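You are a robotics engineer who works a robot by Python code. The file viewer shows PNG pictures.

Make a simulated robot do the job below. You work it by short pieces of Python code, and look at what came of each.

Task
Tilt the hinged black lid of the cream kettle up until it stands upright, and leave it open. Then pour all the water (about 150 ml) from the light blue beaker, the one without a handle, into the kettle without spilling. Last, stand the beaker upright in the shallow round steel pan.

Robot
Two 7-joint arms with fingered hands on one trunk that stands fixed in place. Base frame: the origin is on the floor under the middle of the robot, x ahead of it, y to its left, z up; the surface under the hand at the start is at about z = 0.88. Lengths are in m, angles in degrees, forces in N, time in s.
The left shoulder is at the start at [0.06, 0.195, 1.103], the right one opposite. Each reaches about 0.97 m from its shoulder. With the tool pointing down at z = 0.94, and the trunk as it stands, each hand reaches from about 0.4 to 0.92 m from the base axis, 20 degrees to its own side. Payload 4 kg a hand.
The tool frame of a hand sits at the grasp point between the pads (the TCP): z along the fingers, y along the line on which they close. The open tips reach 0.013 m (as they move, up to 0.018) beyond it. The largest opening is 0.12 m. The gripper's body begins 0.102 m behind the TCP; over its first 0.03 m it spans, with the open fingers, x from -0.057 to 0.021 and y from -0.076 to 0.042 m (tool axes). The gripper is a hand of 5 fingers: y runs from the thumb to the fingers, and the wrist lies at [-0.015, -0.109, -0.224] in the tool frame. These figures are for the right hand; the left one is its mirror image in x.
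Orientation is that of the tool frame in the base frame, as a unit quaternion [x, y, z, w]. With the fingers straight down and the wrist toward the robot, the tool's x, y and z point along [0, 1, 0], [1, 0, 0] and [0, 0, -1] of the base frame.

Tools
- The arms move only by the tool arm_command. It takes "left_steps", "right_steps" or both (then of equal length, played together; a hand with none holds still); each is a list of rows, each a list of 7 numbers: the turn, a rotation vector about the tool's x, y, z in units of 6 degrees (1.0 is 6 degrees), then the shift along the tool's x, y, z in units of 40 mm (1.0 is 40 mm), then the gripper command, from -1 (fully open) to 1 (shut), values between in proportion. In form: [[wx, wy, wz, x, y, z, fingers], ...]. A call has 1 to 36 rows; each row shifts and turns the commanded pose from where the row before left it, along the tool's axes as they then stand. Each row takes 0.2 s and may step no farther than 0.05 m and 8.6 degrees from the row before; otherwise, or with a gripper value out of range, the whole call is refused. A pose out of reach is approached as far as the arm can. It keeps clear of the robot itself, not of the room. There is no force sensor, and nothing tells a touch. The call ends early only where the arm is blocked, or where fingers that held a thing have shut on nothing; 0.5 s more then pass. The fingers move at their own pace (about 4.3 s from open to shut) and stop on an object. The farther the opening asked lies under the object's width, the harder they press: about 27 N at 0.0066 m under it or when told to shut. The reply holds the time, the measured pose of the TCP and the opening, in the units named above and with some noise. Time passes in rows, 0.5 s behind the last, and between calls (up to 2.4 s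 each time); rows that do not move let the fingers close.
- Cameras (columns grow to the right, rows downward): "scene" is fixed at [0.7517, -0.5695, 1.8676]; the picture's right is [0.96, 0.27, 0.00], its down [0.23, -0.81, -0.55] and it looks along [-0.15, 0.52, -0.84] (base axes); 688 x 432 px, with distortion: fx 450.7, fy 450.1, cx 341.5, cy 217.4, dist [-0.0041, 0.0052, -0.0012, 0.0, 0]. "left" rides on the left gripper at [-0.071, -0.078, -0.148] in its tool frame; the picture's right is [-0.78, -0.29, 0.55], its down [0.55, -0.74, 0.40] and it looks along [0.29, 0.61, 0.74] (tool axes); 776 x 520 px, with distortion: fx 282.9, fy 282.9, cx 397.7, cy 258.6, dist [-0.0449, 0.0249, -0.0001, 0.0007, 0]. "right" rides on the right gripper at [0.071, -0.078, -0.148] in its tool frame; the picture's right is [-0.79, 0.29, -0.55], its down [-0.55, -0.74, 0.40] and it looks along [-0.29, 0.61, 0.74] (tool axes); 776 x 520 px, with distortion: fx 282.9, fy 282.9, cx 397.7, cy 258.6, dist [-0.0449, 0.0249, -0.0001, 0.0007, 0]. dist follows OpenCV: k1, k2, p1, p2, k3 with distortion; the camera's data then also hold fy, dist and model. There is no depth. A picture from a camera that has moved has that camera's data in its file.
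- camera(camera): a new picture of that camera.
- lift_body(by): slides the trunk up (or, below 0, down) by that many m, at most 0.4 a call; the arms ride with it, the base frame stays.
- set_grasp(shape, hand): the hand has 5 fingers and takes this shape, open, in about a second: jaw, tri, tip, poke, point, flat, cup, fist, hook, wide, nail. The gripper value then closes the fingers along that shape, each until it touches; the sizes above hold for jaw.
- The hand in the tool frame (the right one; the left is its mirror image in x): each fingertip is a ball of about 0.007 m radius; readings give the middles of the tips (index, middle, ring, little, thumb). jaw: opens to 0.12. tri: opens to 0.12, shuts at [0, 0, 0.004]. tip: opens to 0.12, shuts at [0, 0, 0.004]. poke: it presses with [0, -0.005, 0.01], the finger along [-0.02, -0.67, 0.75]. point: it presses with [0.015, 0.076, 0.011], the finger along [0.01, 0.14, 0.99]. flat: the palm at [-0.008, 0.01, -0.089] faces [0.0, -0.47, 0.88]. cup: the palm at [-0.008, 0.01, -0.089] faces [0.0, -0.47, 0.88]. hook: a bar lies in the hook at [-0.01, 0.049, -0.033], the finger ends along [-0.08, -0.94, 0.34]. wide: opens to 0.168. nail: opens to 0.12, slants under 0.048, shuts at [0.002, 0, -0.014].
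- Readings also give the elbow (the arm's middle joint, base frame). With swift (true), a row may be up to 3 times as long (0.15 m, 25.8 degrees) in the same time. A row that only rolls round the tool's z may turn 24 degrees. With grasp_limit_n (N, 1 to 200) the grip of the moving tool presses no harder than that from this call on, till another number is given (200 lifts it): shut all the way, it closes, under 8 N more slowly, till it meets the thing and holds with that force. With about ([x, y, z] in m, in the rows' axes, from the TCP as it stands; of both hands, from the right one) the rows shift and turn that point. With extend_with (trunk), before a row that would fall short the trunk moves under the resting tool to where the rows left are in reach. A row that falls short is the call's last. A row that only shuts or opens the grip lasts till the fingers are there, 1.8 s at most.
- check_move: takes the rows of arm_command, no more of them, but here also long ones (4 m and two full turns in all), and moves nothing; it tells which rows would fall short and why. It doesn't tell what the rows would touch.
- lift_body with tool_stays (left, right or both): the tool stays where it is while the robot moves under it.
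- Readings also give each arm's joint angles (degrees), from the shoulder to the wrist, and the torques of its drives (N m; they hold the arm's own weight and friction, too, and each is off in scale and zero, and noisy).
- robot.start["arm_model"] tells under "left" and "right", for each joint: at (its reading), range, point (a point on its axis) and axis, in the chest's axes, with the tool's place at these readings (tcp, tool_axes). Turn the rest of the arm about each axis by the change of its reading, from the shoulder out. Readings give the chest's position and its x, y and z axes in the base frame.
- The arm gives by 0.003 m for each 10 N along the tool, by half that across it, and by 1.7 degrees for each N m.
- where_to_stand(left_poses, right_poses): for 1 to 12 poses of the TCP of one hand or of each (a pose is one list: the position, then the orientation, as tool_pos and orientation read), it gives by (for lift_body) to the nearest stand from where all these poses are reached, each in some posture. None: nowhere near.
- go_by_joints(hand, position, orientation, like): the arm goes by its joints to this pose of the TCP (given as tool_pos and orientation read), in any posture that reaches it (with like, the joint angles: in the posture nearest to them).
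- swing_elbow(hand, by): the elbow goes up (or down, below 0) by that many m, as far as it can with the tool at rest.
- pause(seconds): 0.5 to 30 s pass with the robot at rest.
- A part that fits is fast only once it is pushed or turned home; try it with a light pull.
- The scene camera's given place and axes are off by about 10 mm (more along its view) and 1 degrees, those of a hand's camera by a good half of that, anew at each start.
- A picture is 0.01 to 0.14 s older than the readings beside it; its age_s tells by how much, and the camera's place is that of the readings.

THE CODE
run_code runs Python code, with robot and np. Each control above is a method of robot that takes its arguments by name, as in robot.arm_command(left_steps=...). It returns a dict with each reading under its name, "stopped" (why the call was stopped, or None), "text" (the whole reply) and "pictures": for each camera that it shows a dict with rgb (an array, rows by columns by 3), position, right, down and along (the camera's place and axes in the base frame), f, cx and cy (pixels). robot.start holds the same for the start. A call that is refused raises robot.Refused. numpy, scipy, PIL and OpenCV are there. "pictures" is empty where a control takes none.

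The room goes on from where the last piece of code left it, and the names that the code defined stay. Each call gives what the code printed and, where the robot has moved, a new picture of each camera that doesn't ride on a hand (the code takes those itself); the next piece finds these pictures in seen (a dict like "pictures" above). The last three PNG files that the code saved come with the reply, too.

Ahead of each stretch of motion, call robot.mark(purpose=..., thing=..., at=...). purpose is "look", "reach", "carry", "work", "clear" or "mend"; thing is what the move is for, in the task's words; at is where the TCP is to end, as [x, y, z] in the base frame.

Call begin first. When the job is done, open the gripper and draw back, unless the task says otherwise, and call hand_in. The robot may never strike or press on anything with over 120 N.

Request:
begin()

```text
The code runs in /workdir/runs/start0.
t: 0.0
left_tool_pos: [0.5065, 0.112, 1.3019]
left_orientation: [0.706, 0.708, -0.001, 0.0]
left_width: 0.1198
left_shape: jaw
left_fingertips: [[-0.0059, 0.0667, 0.0049], [0.0108, 0.067, 0.0049], [0.0278, 0.0674, -0.0001], [0.0436, 0.0695, -0.0177], [0.0003, -0.0663, 0.002]]
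left_joint angles: [-36.6, -1.2, 2.4, 100.6, -40.5, 65.5, 44.6]
left_joint torques: [-3.25, -6.57, 3.68, -8.92, -1.57, -0.67, 0.02]
left_elbow: [0.0842, 0.2966, 1.4423]
right_tool_pos: [0.4342, -0.2256, 1.325]
right_orientation: [0.707, 0.707, 0.0, 0.0]
right_width: 0.1196
right_shape: jaw
right_fingertips: [[0.0059, 0.0677, 0.0047], [-0.0105, 0.0674, 0.0048], [-0.0275, 0.0679, 0.0005], [-0.0433, 0.0689, -0.018], [-0.0011, -0.0668, 0.0018]]
right_joint angles: [-1.0, -17.9, 23.6, 103.8, -25.6, 66.1, 23.4]
right_joint torques: [-2.41, -4.63, 2.8, -7.37, -0.96, -0.74, 0.02]
right_elbow: [-0.0173, -0.3022, 1.4322]
trunk travel left (down, up): [-0.525, 0.065]
chest position: [0.0003, 0.0008, 1.1032]
chest axes: [[1.0, 0.0, -0.0008], [0.0, 1.0, 0.0002], [0.0008, -0.0002, 1.0]]
at 0 s; pictures: scene
```

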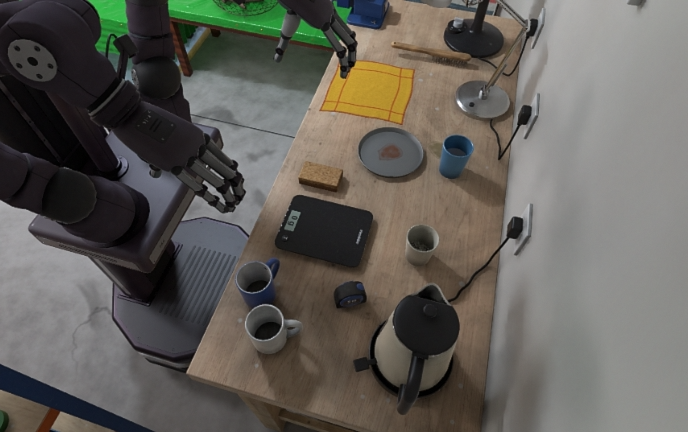

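```python
from PIL import Image
import cv2, json
print(robot.start.keys())
print(json.dumps(robot.start["arm_model"], default=lambda o: np.asarray(o).tolist()))
P={}
for c in ["scene","left","right"]:
    r=robot.camera(camera=c)
    p=r["pictures"][c]; P[c]=p
    print(c,{k:v for k,v in p.items() if k!='rgb'})
    im=Image.fromarray(p["rgb"]); im.resize((im.width*2,im.height*2),Image.LANCZOS).save(c+".png")
print(r["text"])
```

```text
dict_keys(['stopped', 'text', 't', 'left_tool_pos', 'left_orientation', 'left_width', 'left_shape', 'left_fingertips', 'left_joint angles', 'left_joint torques', 'left_elbow', 'right_tool_pos', 'right_orientation', 'right_width', 'right_shape', 'right_fingertips', 'right_joint angles', 'right_joint torques', 'right_elbow', 'trunk travel left (down, up)', 'chest position', 'chest axes', 'pictures', 'arm_model'])
{"left": {"at": [-36.57, -1.17, 2.39, 100.56, -40.47, 65.53, 44.56], "range": [[-129.0, 129.0], [-84.0, 118.0], [-147.0, 147.0], [2.0, 147.0], [-164.0, 164.0], [-115.0, 115.0], [-172.0, 172.0]], "point": [[0.0593, 0.1378, -0.1558], [0.0592, 0.1948, 0.0003], [0.0573, 0.2323, 0.0991], [0.0824, 0.2977, 0.3385], [0.174, 0.2345, 0.3816], [0.3948, 0.1272, 0.4235], [0.437, 0.1271, 0.3676]], "axis": [[-0.0007, 0.3431, 0.9393], [0.596, 0.7544, -0.2751], [0.0171, -0.3544, -0.9349], [0.629, 0.7307, -0.2655], [-0.7672, 0.6386, -0.0601], [0.5601, 0.7126, 0.4225], [-0.6024, 0.0002, 0.7982]], "slides": [false, false, false, false, false, false, false], "tcp": [0.5036, 0.1121, 0.1999], "tool_axes": [[0.0001, 1.0, -0.0001], [1.0, -0.0001, 0.0007], [0.0007, -0.0002, -1.0]]}, "right": {"at": [-0.95, -17.93, 23.62, 103.85, -25.6, 66.14, 23.45], "range": [[-129.0, 129.0], [-84.0, 118.0], [-147.0, 147.0], [2.0, 147.0], [-164.0, 164.0], [-115.0, 115.0],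 [-172.0, 172.0]], "point": [[0.0593, -0.1375, -0.1558], [0.0592, -0.1944, 0.0004], [0.0266, -0.2294, 0.0946], [-0.0169, -0.3, 0.3299], [0.083, -0.2682, 0.3869], [0.3233, -0.2402, 0.4463], [0.3654, -0.2402, 0.3905]], "axis": [[0.0007, 0.3427, -0.9394], [-0.0169, 0.9393, 0.3427], [-0.3084, -0.3309, 0.8918], [-0.3965, 0.8969, 0.1957], [0.9134, 0.3639, 0.1825], [-0.3176, 0.9174, -0.2398], [0.6024, -0.0001, -0.7982]], "slides": [false, false, false, false, false, false, false], "tcp": [0.432, -0.2252, 0.2227], "tool_axes": [[-0.0001, 1.0, -0.0001], [1.0, 0.0001, 0.0007], [0.0007, -0.0001, -1.0]]}}
scene {'position': array([ 0.7517, -0.5695,  1.8676]), 'right': array([0.9622, 0.2724, 0.    ]), 'down': array([ 0.2284, -0.8066, -0.5453]), 'along': array([-0.1485,  0.5246, -0.8383]), 'f': 450.7, 'cx': 341.5, 'cy': 217.4, 'fy': 450.1, 'dist': array([-0.0041,  0.0052, -0.0012,  0.    ,  0.    ]), 'model': 'radial', 'age_s': 0.113}
left {'position': array([0.4276, 0.041 , 1.4481]), 'right': array([-0.2926, -0.7842, -0.5472]), 'down': array([-0.7352,  0.5503, -0.3956]), 'along': array([ 0.6114,  0.2865, -0.7376]), 'f': 282.9, 'cx': 397.7, 'cy': 258.6, 'fy': 282.9, 'dist': array([-0.0449,  0.0249, -0.0001,  0.0007,  0.    ]), 'model': 'radial', 'age_s': 0.128}
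right {'position': array([ 0.3564, -0.1549,  1.4729]), 'right': array([ 0.2903, -0.7856,  0.5464]), 'down': array([-0.7354, -0.5485, -0.3978]), 'along': array([ 0.6123, -0.2863, -0.7369]), 'f': 282.9, 'cx': 397.7, 'cy': 258.6, 'fy': 282.9, 'dist': array([-0.0449,  0.0249, -0.0001,  0.0007,  0.    ]), 'model': 'radial', 'age_s': 0.135}
taken
at 0 s; pictures: scene.png, left.png, right.png
```

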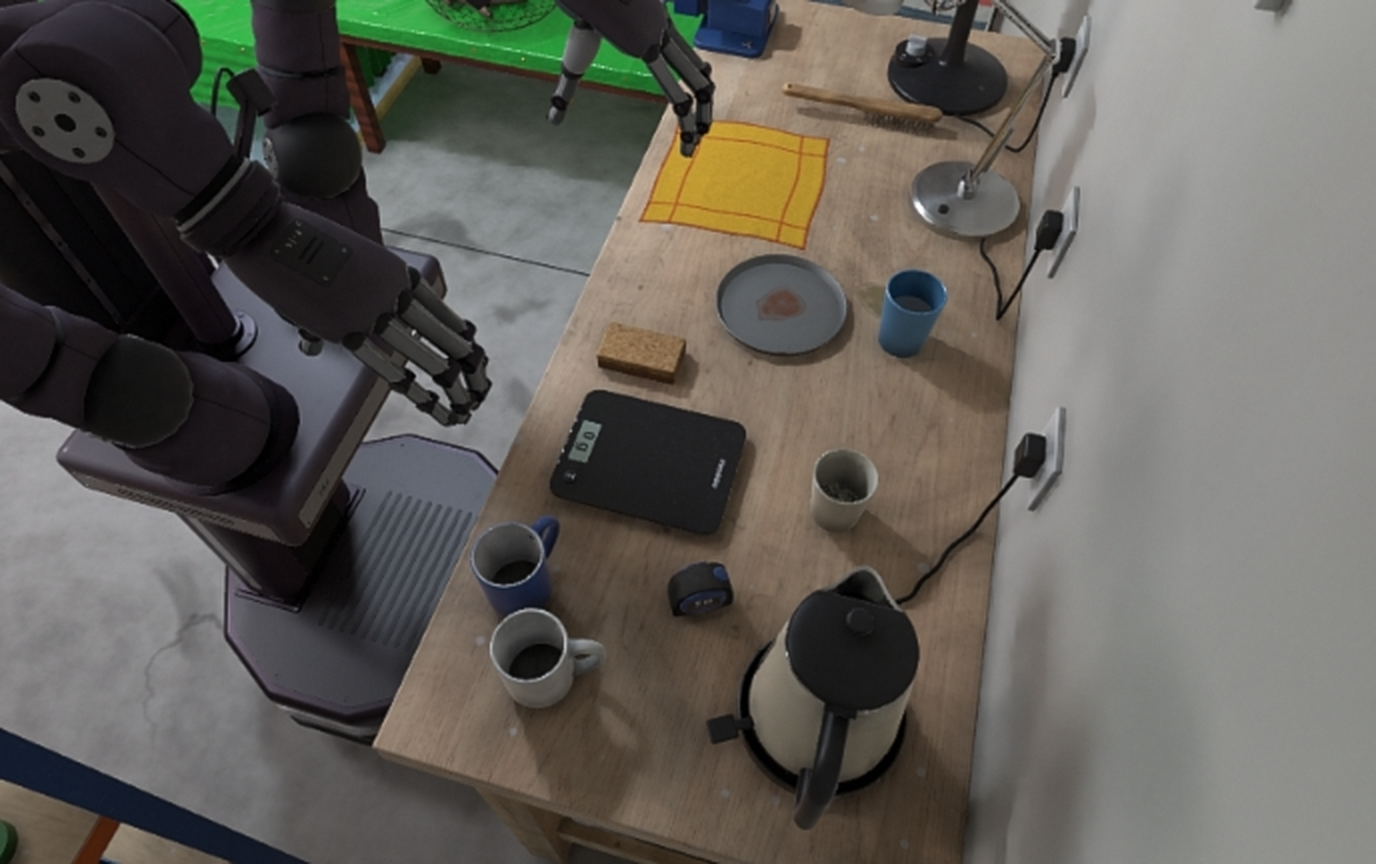

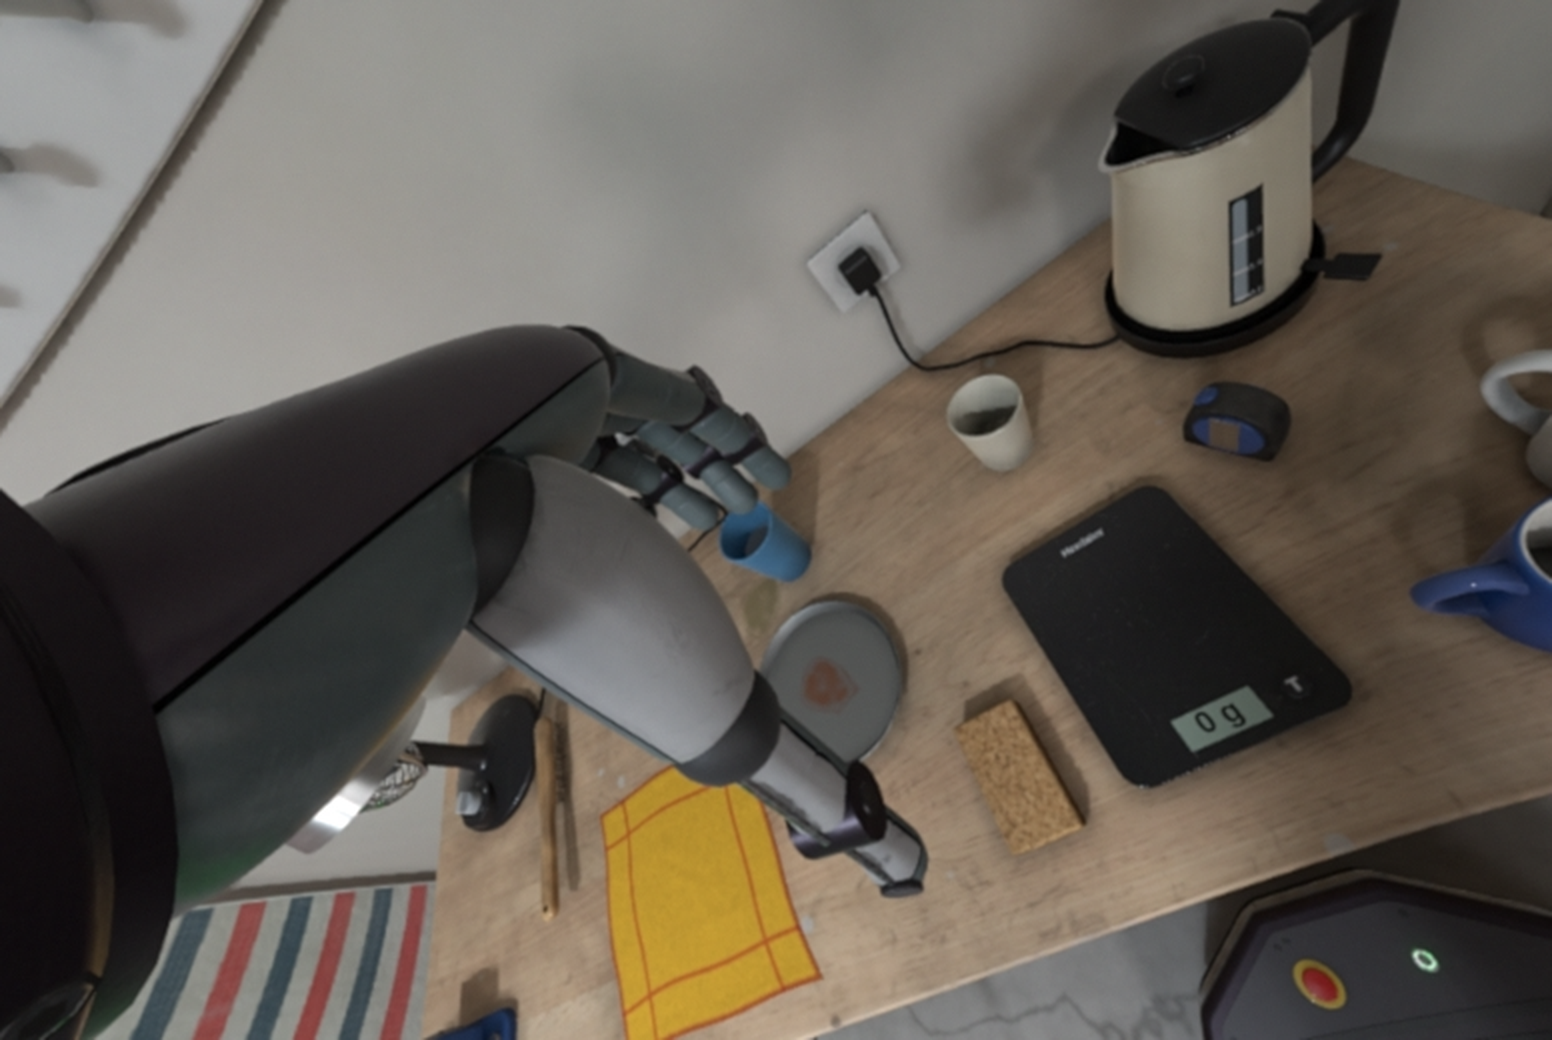

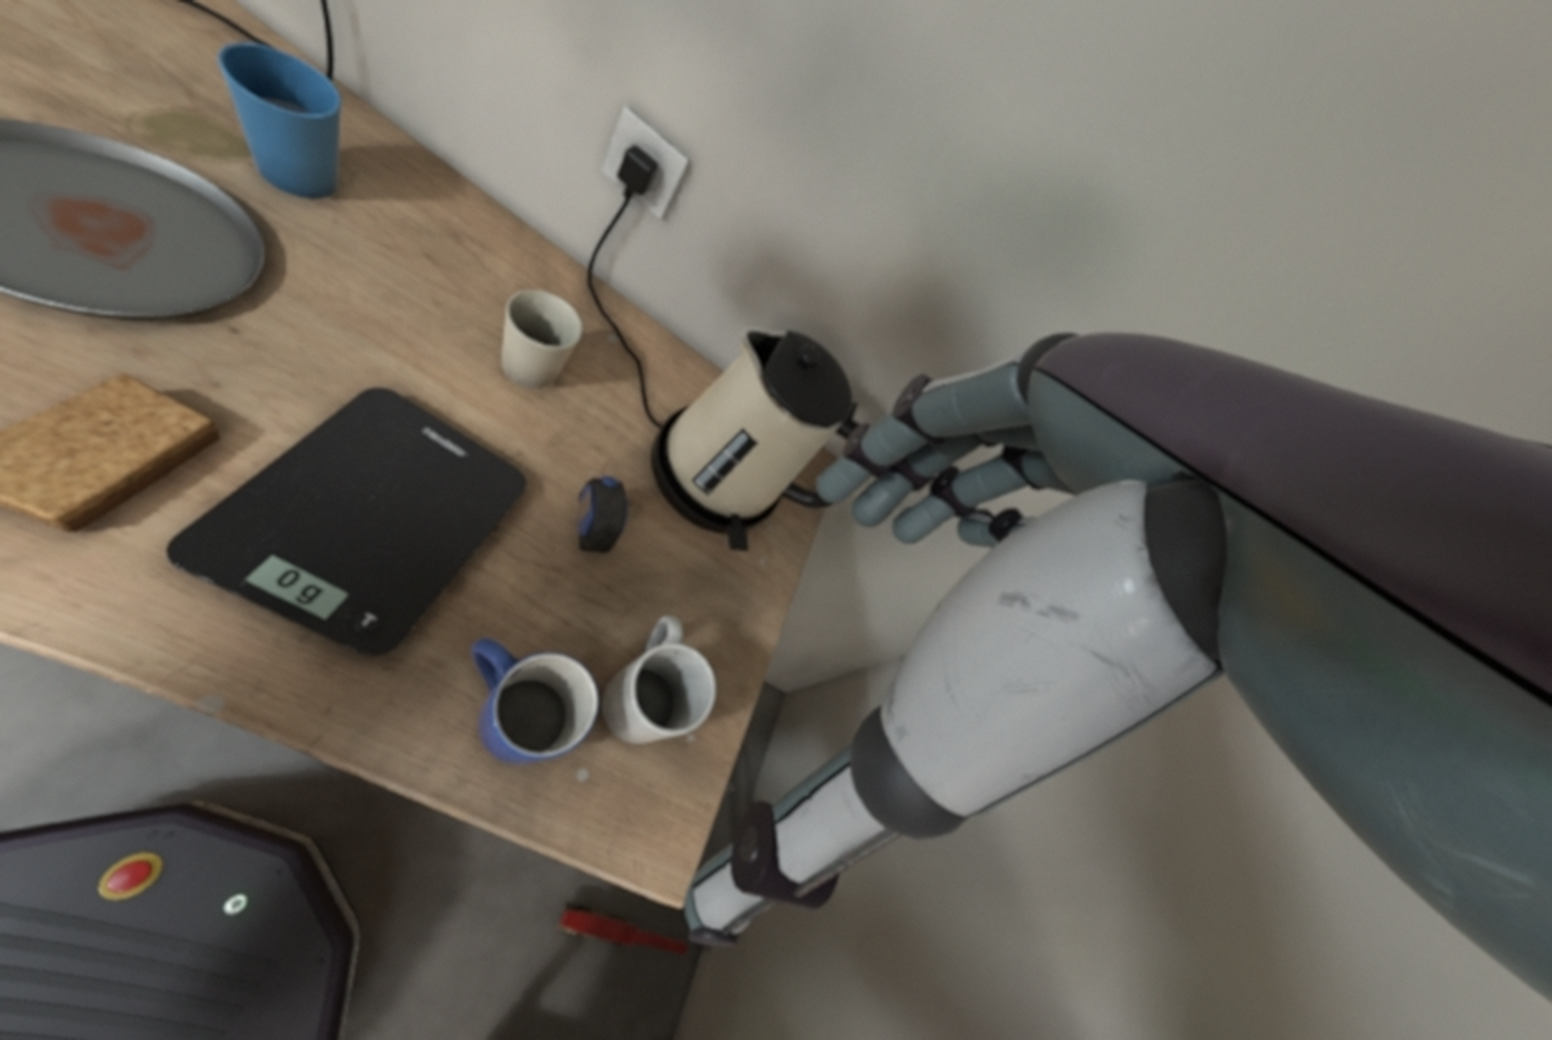

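```python
from scipy.spatial.transform import Rotation as R
from PIL import ImageDraw
def Kof(p): return np.array([[p['f'],0,p['cx']],[0,p.get('fy',p['f']),p['cy']],[0,0,1.]])
def Rof(p): return np.stack([p['right'],p['down'],p['along']],1)
def ray(p,u,v):
    x=cv2.undistortPoints(np.array([[[u,v]]],float),Kof(p),np.array(p['dist'],float))[0,0]
    d=Rof(p)@np.array([x[0],x[1],1]); return d/np.linalg.norm(d)
def proj(p,X):
    X=np.atleast_2d(X); Xc=(X-p['position'])@Rof(p)
    return cv2.projectPoints(Xc.astype(float),np.zeros(3),np.zeros(3),Kof(p),np.array(p['dist'],float))[0][:,0]
def onz(p,u,v,z):
    d=ray(p,u,v); return p['position']+d*(z-p['position'][2])/d[2]
def tri(obs):
    A=np.zeros((3,3));b=np.zeros(3)
    for p,u,v in obs:
        d=ray(p,u,v);M=np.eye(3)-np.outer(d,d);A+=M;b+=M@p['position']
    X=np.linalg.solve(A,b)
    return X,[np.round(proj(p,X)[0]-[u,v],1) for p,u,v in obs]
def crop(p,x0,y0,x1,y1,s,name,pts=None,gamma=1.0,grid=10,lines=None):
    a=p['rgb'][y0:y1,x0:x1].astype(float)/255
    a=(a**gamma*255).astype(np.uint8)
    im=Image.fromarray(a).resize(((x1-x0)*s,(y1-y0)*s),Image.BICUBIC)
    d=ImageDraw.Draw(im)
    T=lambda u,v:((u-x0+.5)*s,(v-y0+.5)*s)
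    for x in range((x0//grid+1)*grid,x1,grid):
        X=T(x,0)[0]; d.line([X,0,X,6],fill='yellow'); d.text((X-8,7),str(x),fill='yellow')
        for y in range((y0//grid+1)*grid,y1,grid):
            Y=T(0,y)[1]; d.point([X,Y],fill='yellow')
    for y in range((y0//grid+1)*grid,y1,grid):
        Y=T(0,y)[1]; d.line([0,Y,6,Y],fill='yellow'); d.text((8,Y-5),str(y),fill='yellow')
    if pts is not None:
        for u,v in pts:
            X,Y=T(u,v); d.ellipse([X-1.5,Y-1.5,X+1.5,Y+1.5],fill='red')
    if lines is not None:
        for L,col in lines:
            d.line([T(u,v) for u,v in L],fill=col)
    im.save(name)
def avgpic(c,n=6):
    ps=[robot.camera(camera=c)["pictures"][c] for i in range(n)]
    p=dict(ps[0]); p['rgb']=np.mean([q['rgb'].astype(float) for q in ps],0).astype(np.uint8)
    for k in ['position','right','down','along']: p[k]=np.mean([q[k] for q in ps],0)
    return p
P0={c:avgpic(c) for c in P}
crop(P0['scene'],340,270,490,425,7,'a.png',gamma=.6)
crop(P0['left'],530,0,720,190,6,'b.png',gamma=.6)
crop(P0['right'],315,150,445,285,8,'c.png',gamma=.6)
```

```text
at 0 s; pictures: a.png, b.png, c.png
```

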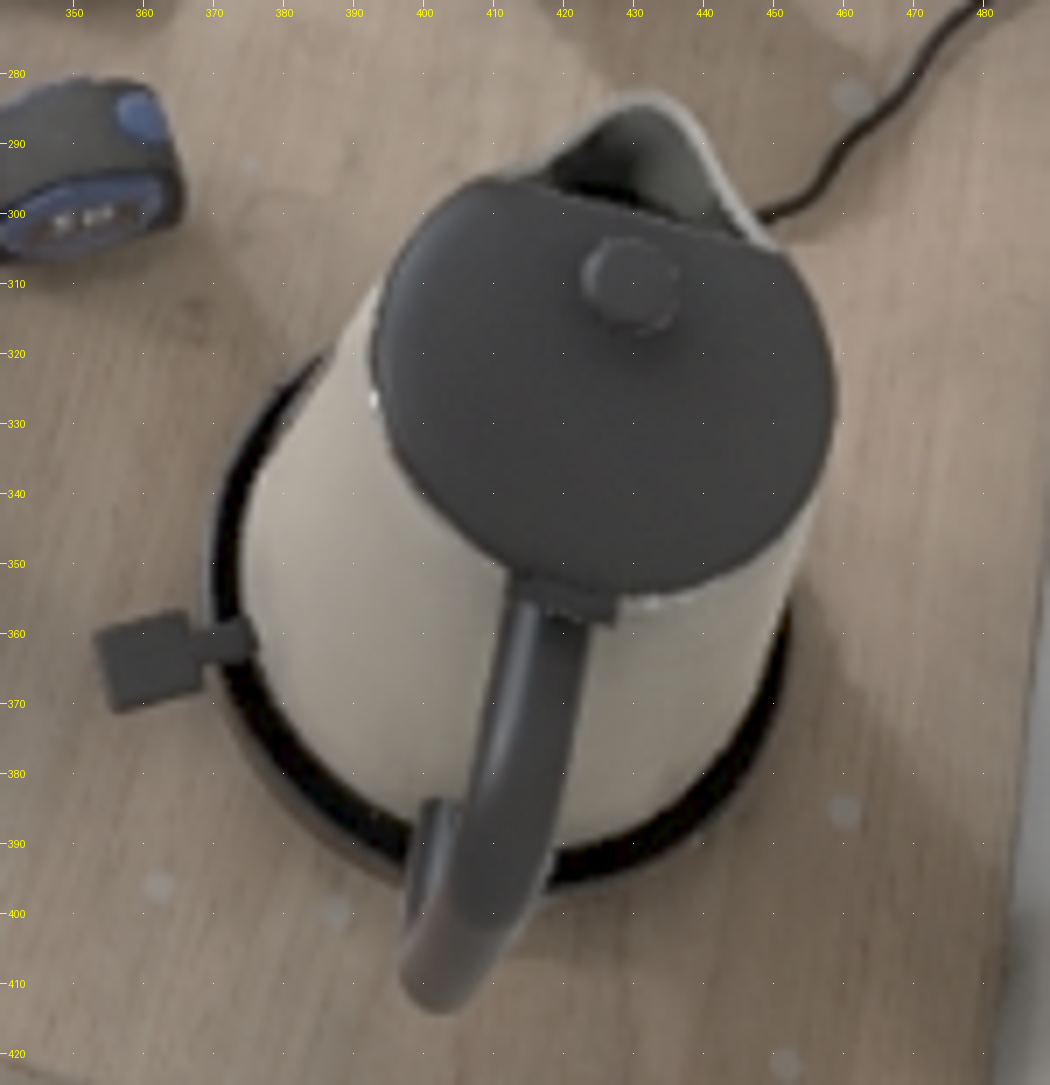

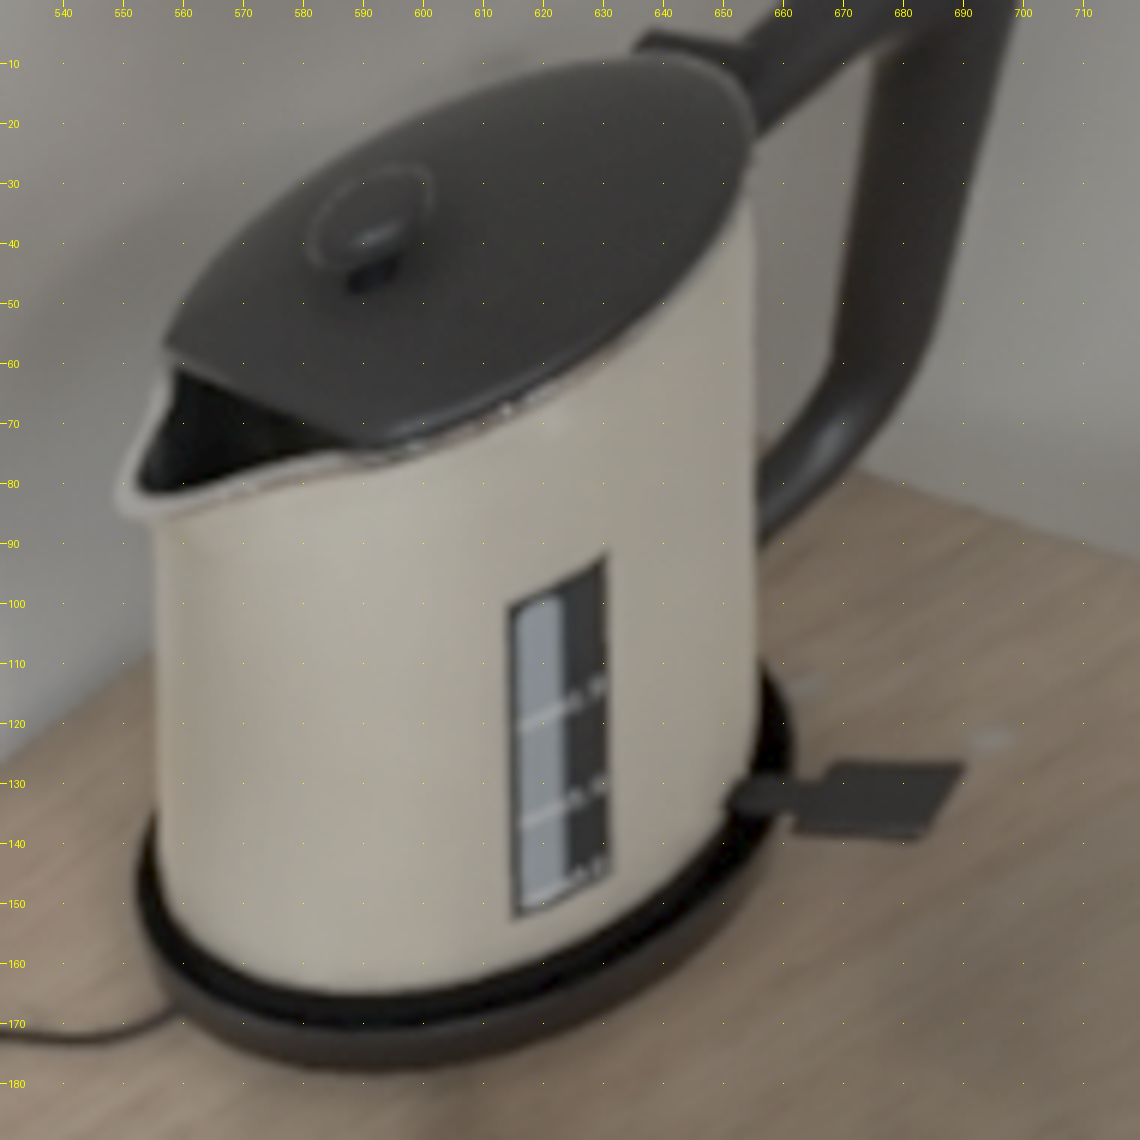

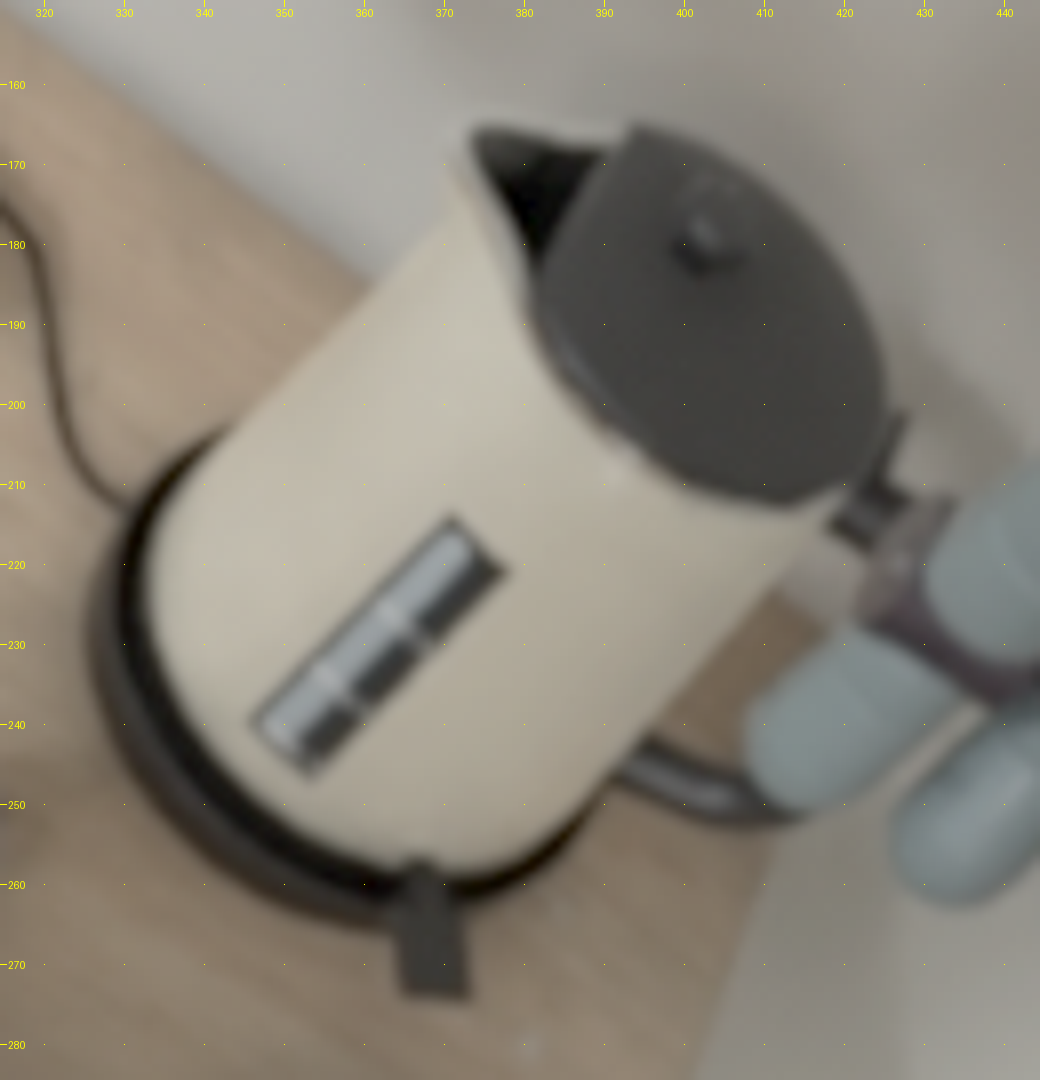

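```python
crop(P0['scene'],180,110,500,400,4,'a.png',gamma=.7,grid=20)
crop(P0['left'],340,160,776,520,3,'b.png',gamma=.7,grid=20)
crop(P0['right'],0,0,420,470,3,'c.png',gamma=.7,grid=20)
S,L,Rr=P0['scene'],P0['left'],P0['right']
for n,o in dict(knob=[(S,429.6,310),(L,591,35),(Rr,403.7,175.5)],
 c1=[(S,409,294.7),(L,589,74.5),(Rr,381.5,184)],c2=[(S,450.5,305.6),(L,557,57),(Rr,393.5,164.7)],
 sw1=[(S,352.8,360),(L,683,139.5),(Rr,364.7,274.2)],sw2=[(S,355.8,371.5),(L,690.7,126.6),(Rr,373.4,274.5)]).items():
    print(n,tri(o))
```

```text
knob (array([ 0.82431969, -0.24026425,  1.12792653]), [array([ 3.8, -3.9]), array([2.1, 0.4]), array([1.2, 3.2])])
c1 (array([ 0.78635462, -0.21144676,  1.10538761]), [array([ 4.2, -3.6]), array([ 3.6, -1.3]), array([0. , 3.4])])
c2 (array([ 0.86108798, -0.21304922,  1.1063219 ]), [array([ 3.6, -3.4]), array([ 2.8, -0.3]), array([0.4, 2.5])])
sw1 (array([ 0.71035187, -0.30715465,  0.92835245]), [array([ 4. , -2.1]), array([4.6, 0.8]), array([0.9, 1.4])])
sw2 (array([ 0.7224659 , -0.32768271,  0.92940492]), [array([ 4.2, -2.4]), array([4.3, 1.1]), array([1.3, 1.6])])
at 0 s; pictures: a.png, b.png, c.png
```

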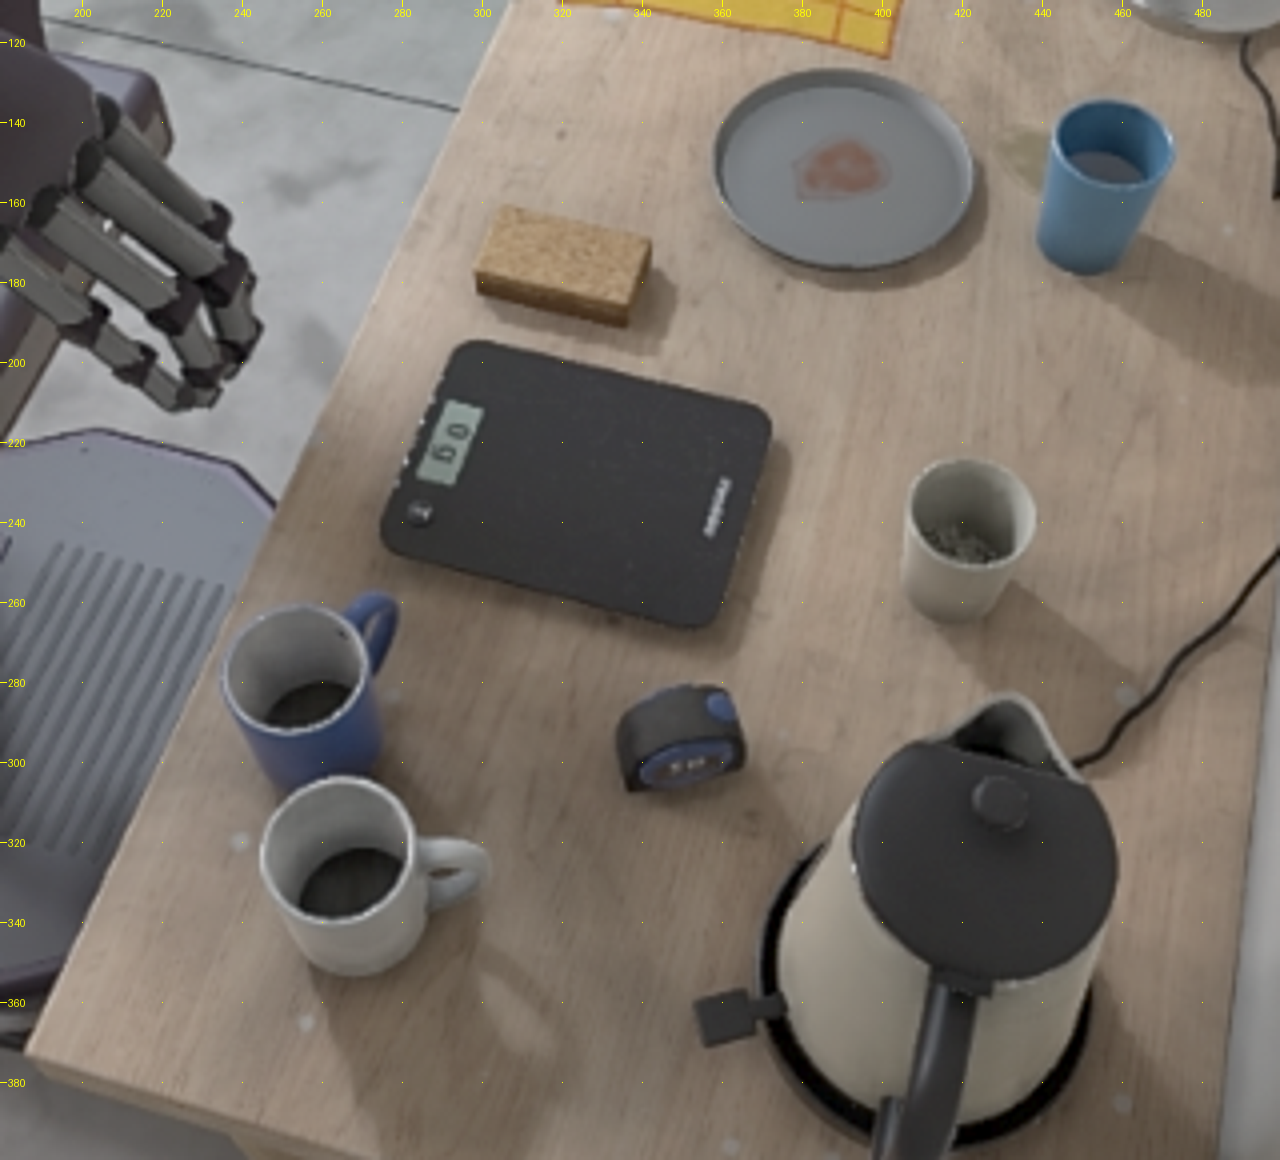

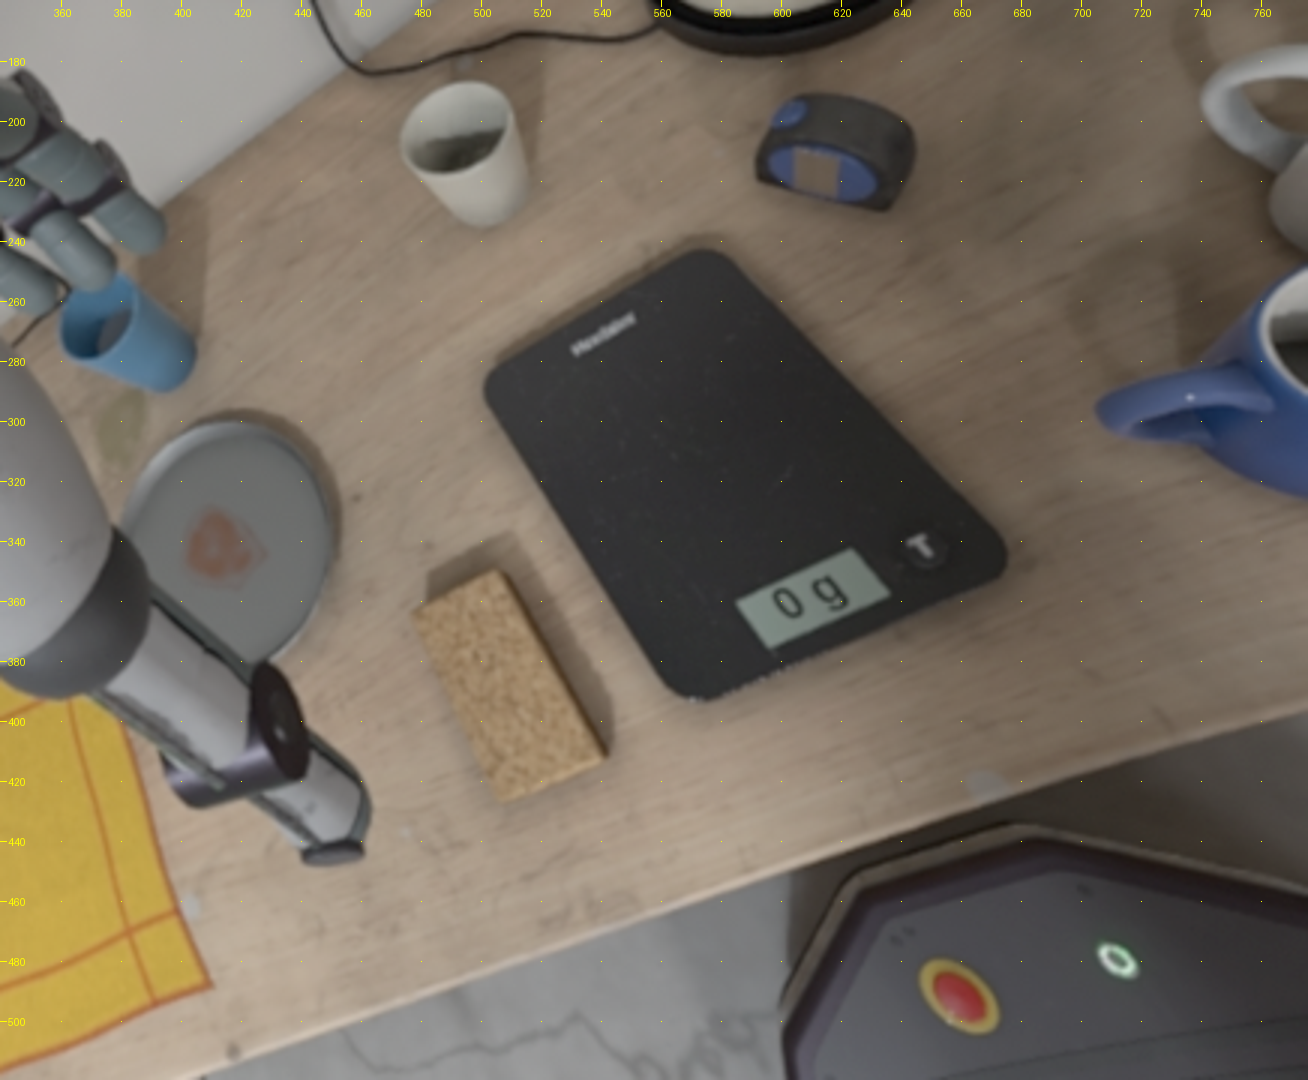

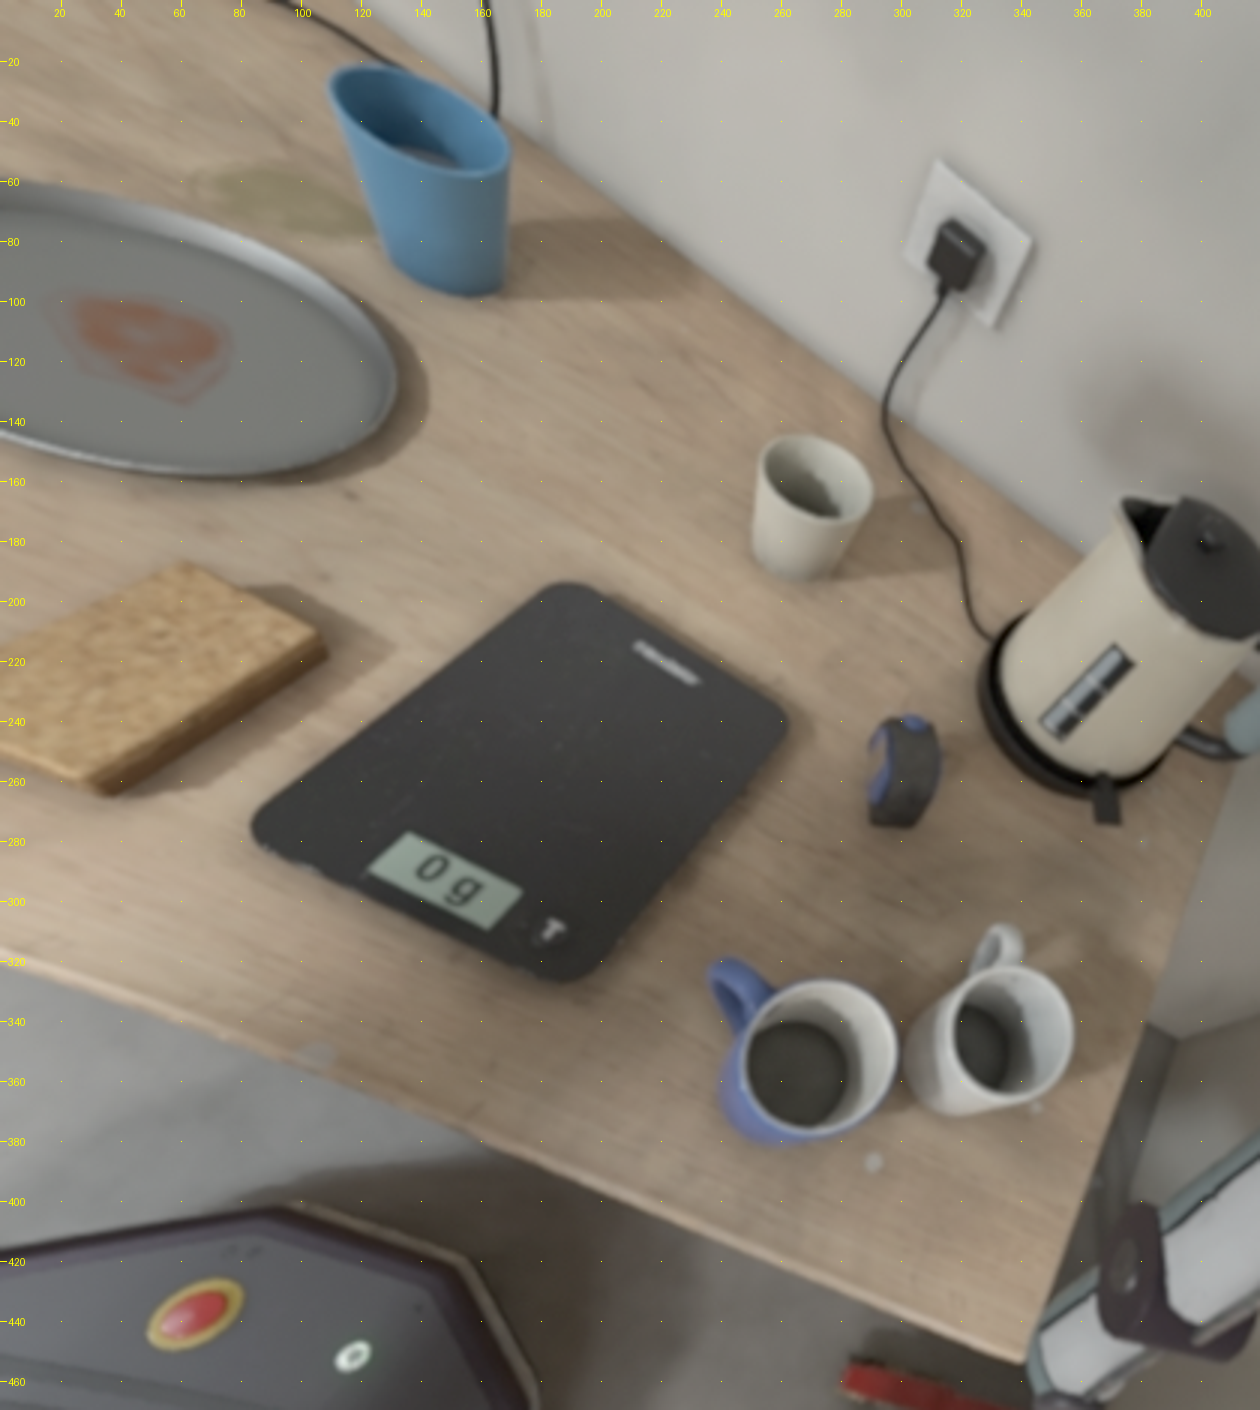

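```python
from scipy.optimize import least_squares
s_=lambda X,Y:('S',180+X/4-.5,110+Y/4-.5)
l_=lambda X,Y:('L0',340+X/3-.5,160+Y/3-.5)
r_=lambda X,Y:('R0',X/3-.5,Y/3-.5)
OBS=dict(
 lcd1=[s_(448,399),l_(773,650),r_(368,874)],lcd2=[s_(485,407),l_(735,603),r_(408,831)],
 lcd3=[s_(454,486),l_(851,547),r_(524,887)],lcd4=[s_(416,478),l_(891,594),r_(490,930)],
 T=[s_(421,511),l_(921,546),r_(553,930)],
 sp1=[s_(503,205),l_(503,802)],sp2=[s_(653,239),l_(413,612),r_(184,560)],sp3=[s_(630,310),l_(498,567),r_(319,630)],sp4=[s_(474,272),l_(606,757),r_(92,783)],
 t_knot=[s_(780,286),l_(356,497),r_(351,495)],logo=[s_(718,507),l_(603,334),r_(666,663)],tape=[s_(720,706),l_(789,112),r_(914,722)],
 t_d1=[s_(1126,694),l_(463,65),r_(919,508)],t_d2=[s_(240,842),r_(873,1162)],t_d3=[s_(307,1023),r_(1036,1106)],
 t_d4=[s_(612,16),l_(190,905)],t_d5=[s_(731,1146),('L0',694.7,122.8),('R0',380.5,280)],t_d6=[l_(988,785),r_(316,1054)],
 t_corner=[s_(25,1051),r_(1026,1362)],red=[l_(958,996),r_(195,1313)],green=[l_(1117,960),r_(352,1356)],
 knob=[('S',429.6,310),('L0',591,35),('R0',403.7,175.5)],
 c1=[('S',409,294.7),('L0',589,74.5),('R0',381.5,184)],c2=[('S',450.5,305.6),('L0',557,57),('R0',393.5,164.7)],
 sw1=[('S',352.8,360),('L0',683,139.5),('R0',364.7,274.2)],sw2=[('S',355.8,371.5),('L0',690.7,126.6),('R0',373.4,274.5)],
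 w1=[('L0',613.8,100.3),('R0',371,213.4)],w2=[('L0',630.8,91.3),('R0',378.3,220.8)],w3=[('L0',614.7,153.3),('R0',345.5,239.7)],
 so1=[('L0',433.5,105),('R0',344.3,79.7)],so2=[('L0',403,132),('R0',312,52.5)],
)
st=robot.start
def tips(st,h):
    return np.array(st[h+'_tool_pos'])+R.from_quat(st[h+'_orientation']).apply(np.array(st[h+'_fingertips']))
crop(S,130,0,380,230,5,'a.png',gamma=.6,pts=np.vstack([proj(S,tips(st,'left')),proj(S,tips(st,'right'))]))
crop(L,290,170,490,470,4,'b.png',gamma=.6,pts=proj(L,tips(st,'left')))
crop(Rr,320,180,540,490,4,'c.png',gamma=.6,pts=proj(Rr,tips(st,'right')))
```

```text
at 0 s; pictures: a.png, b.png, c.png
```

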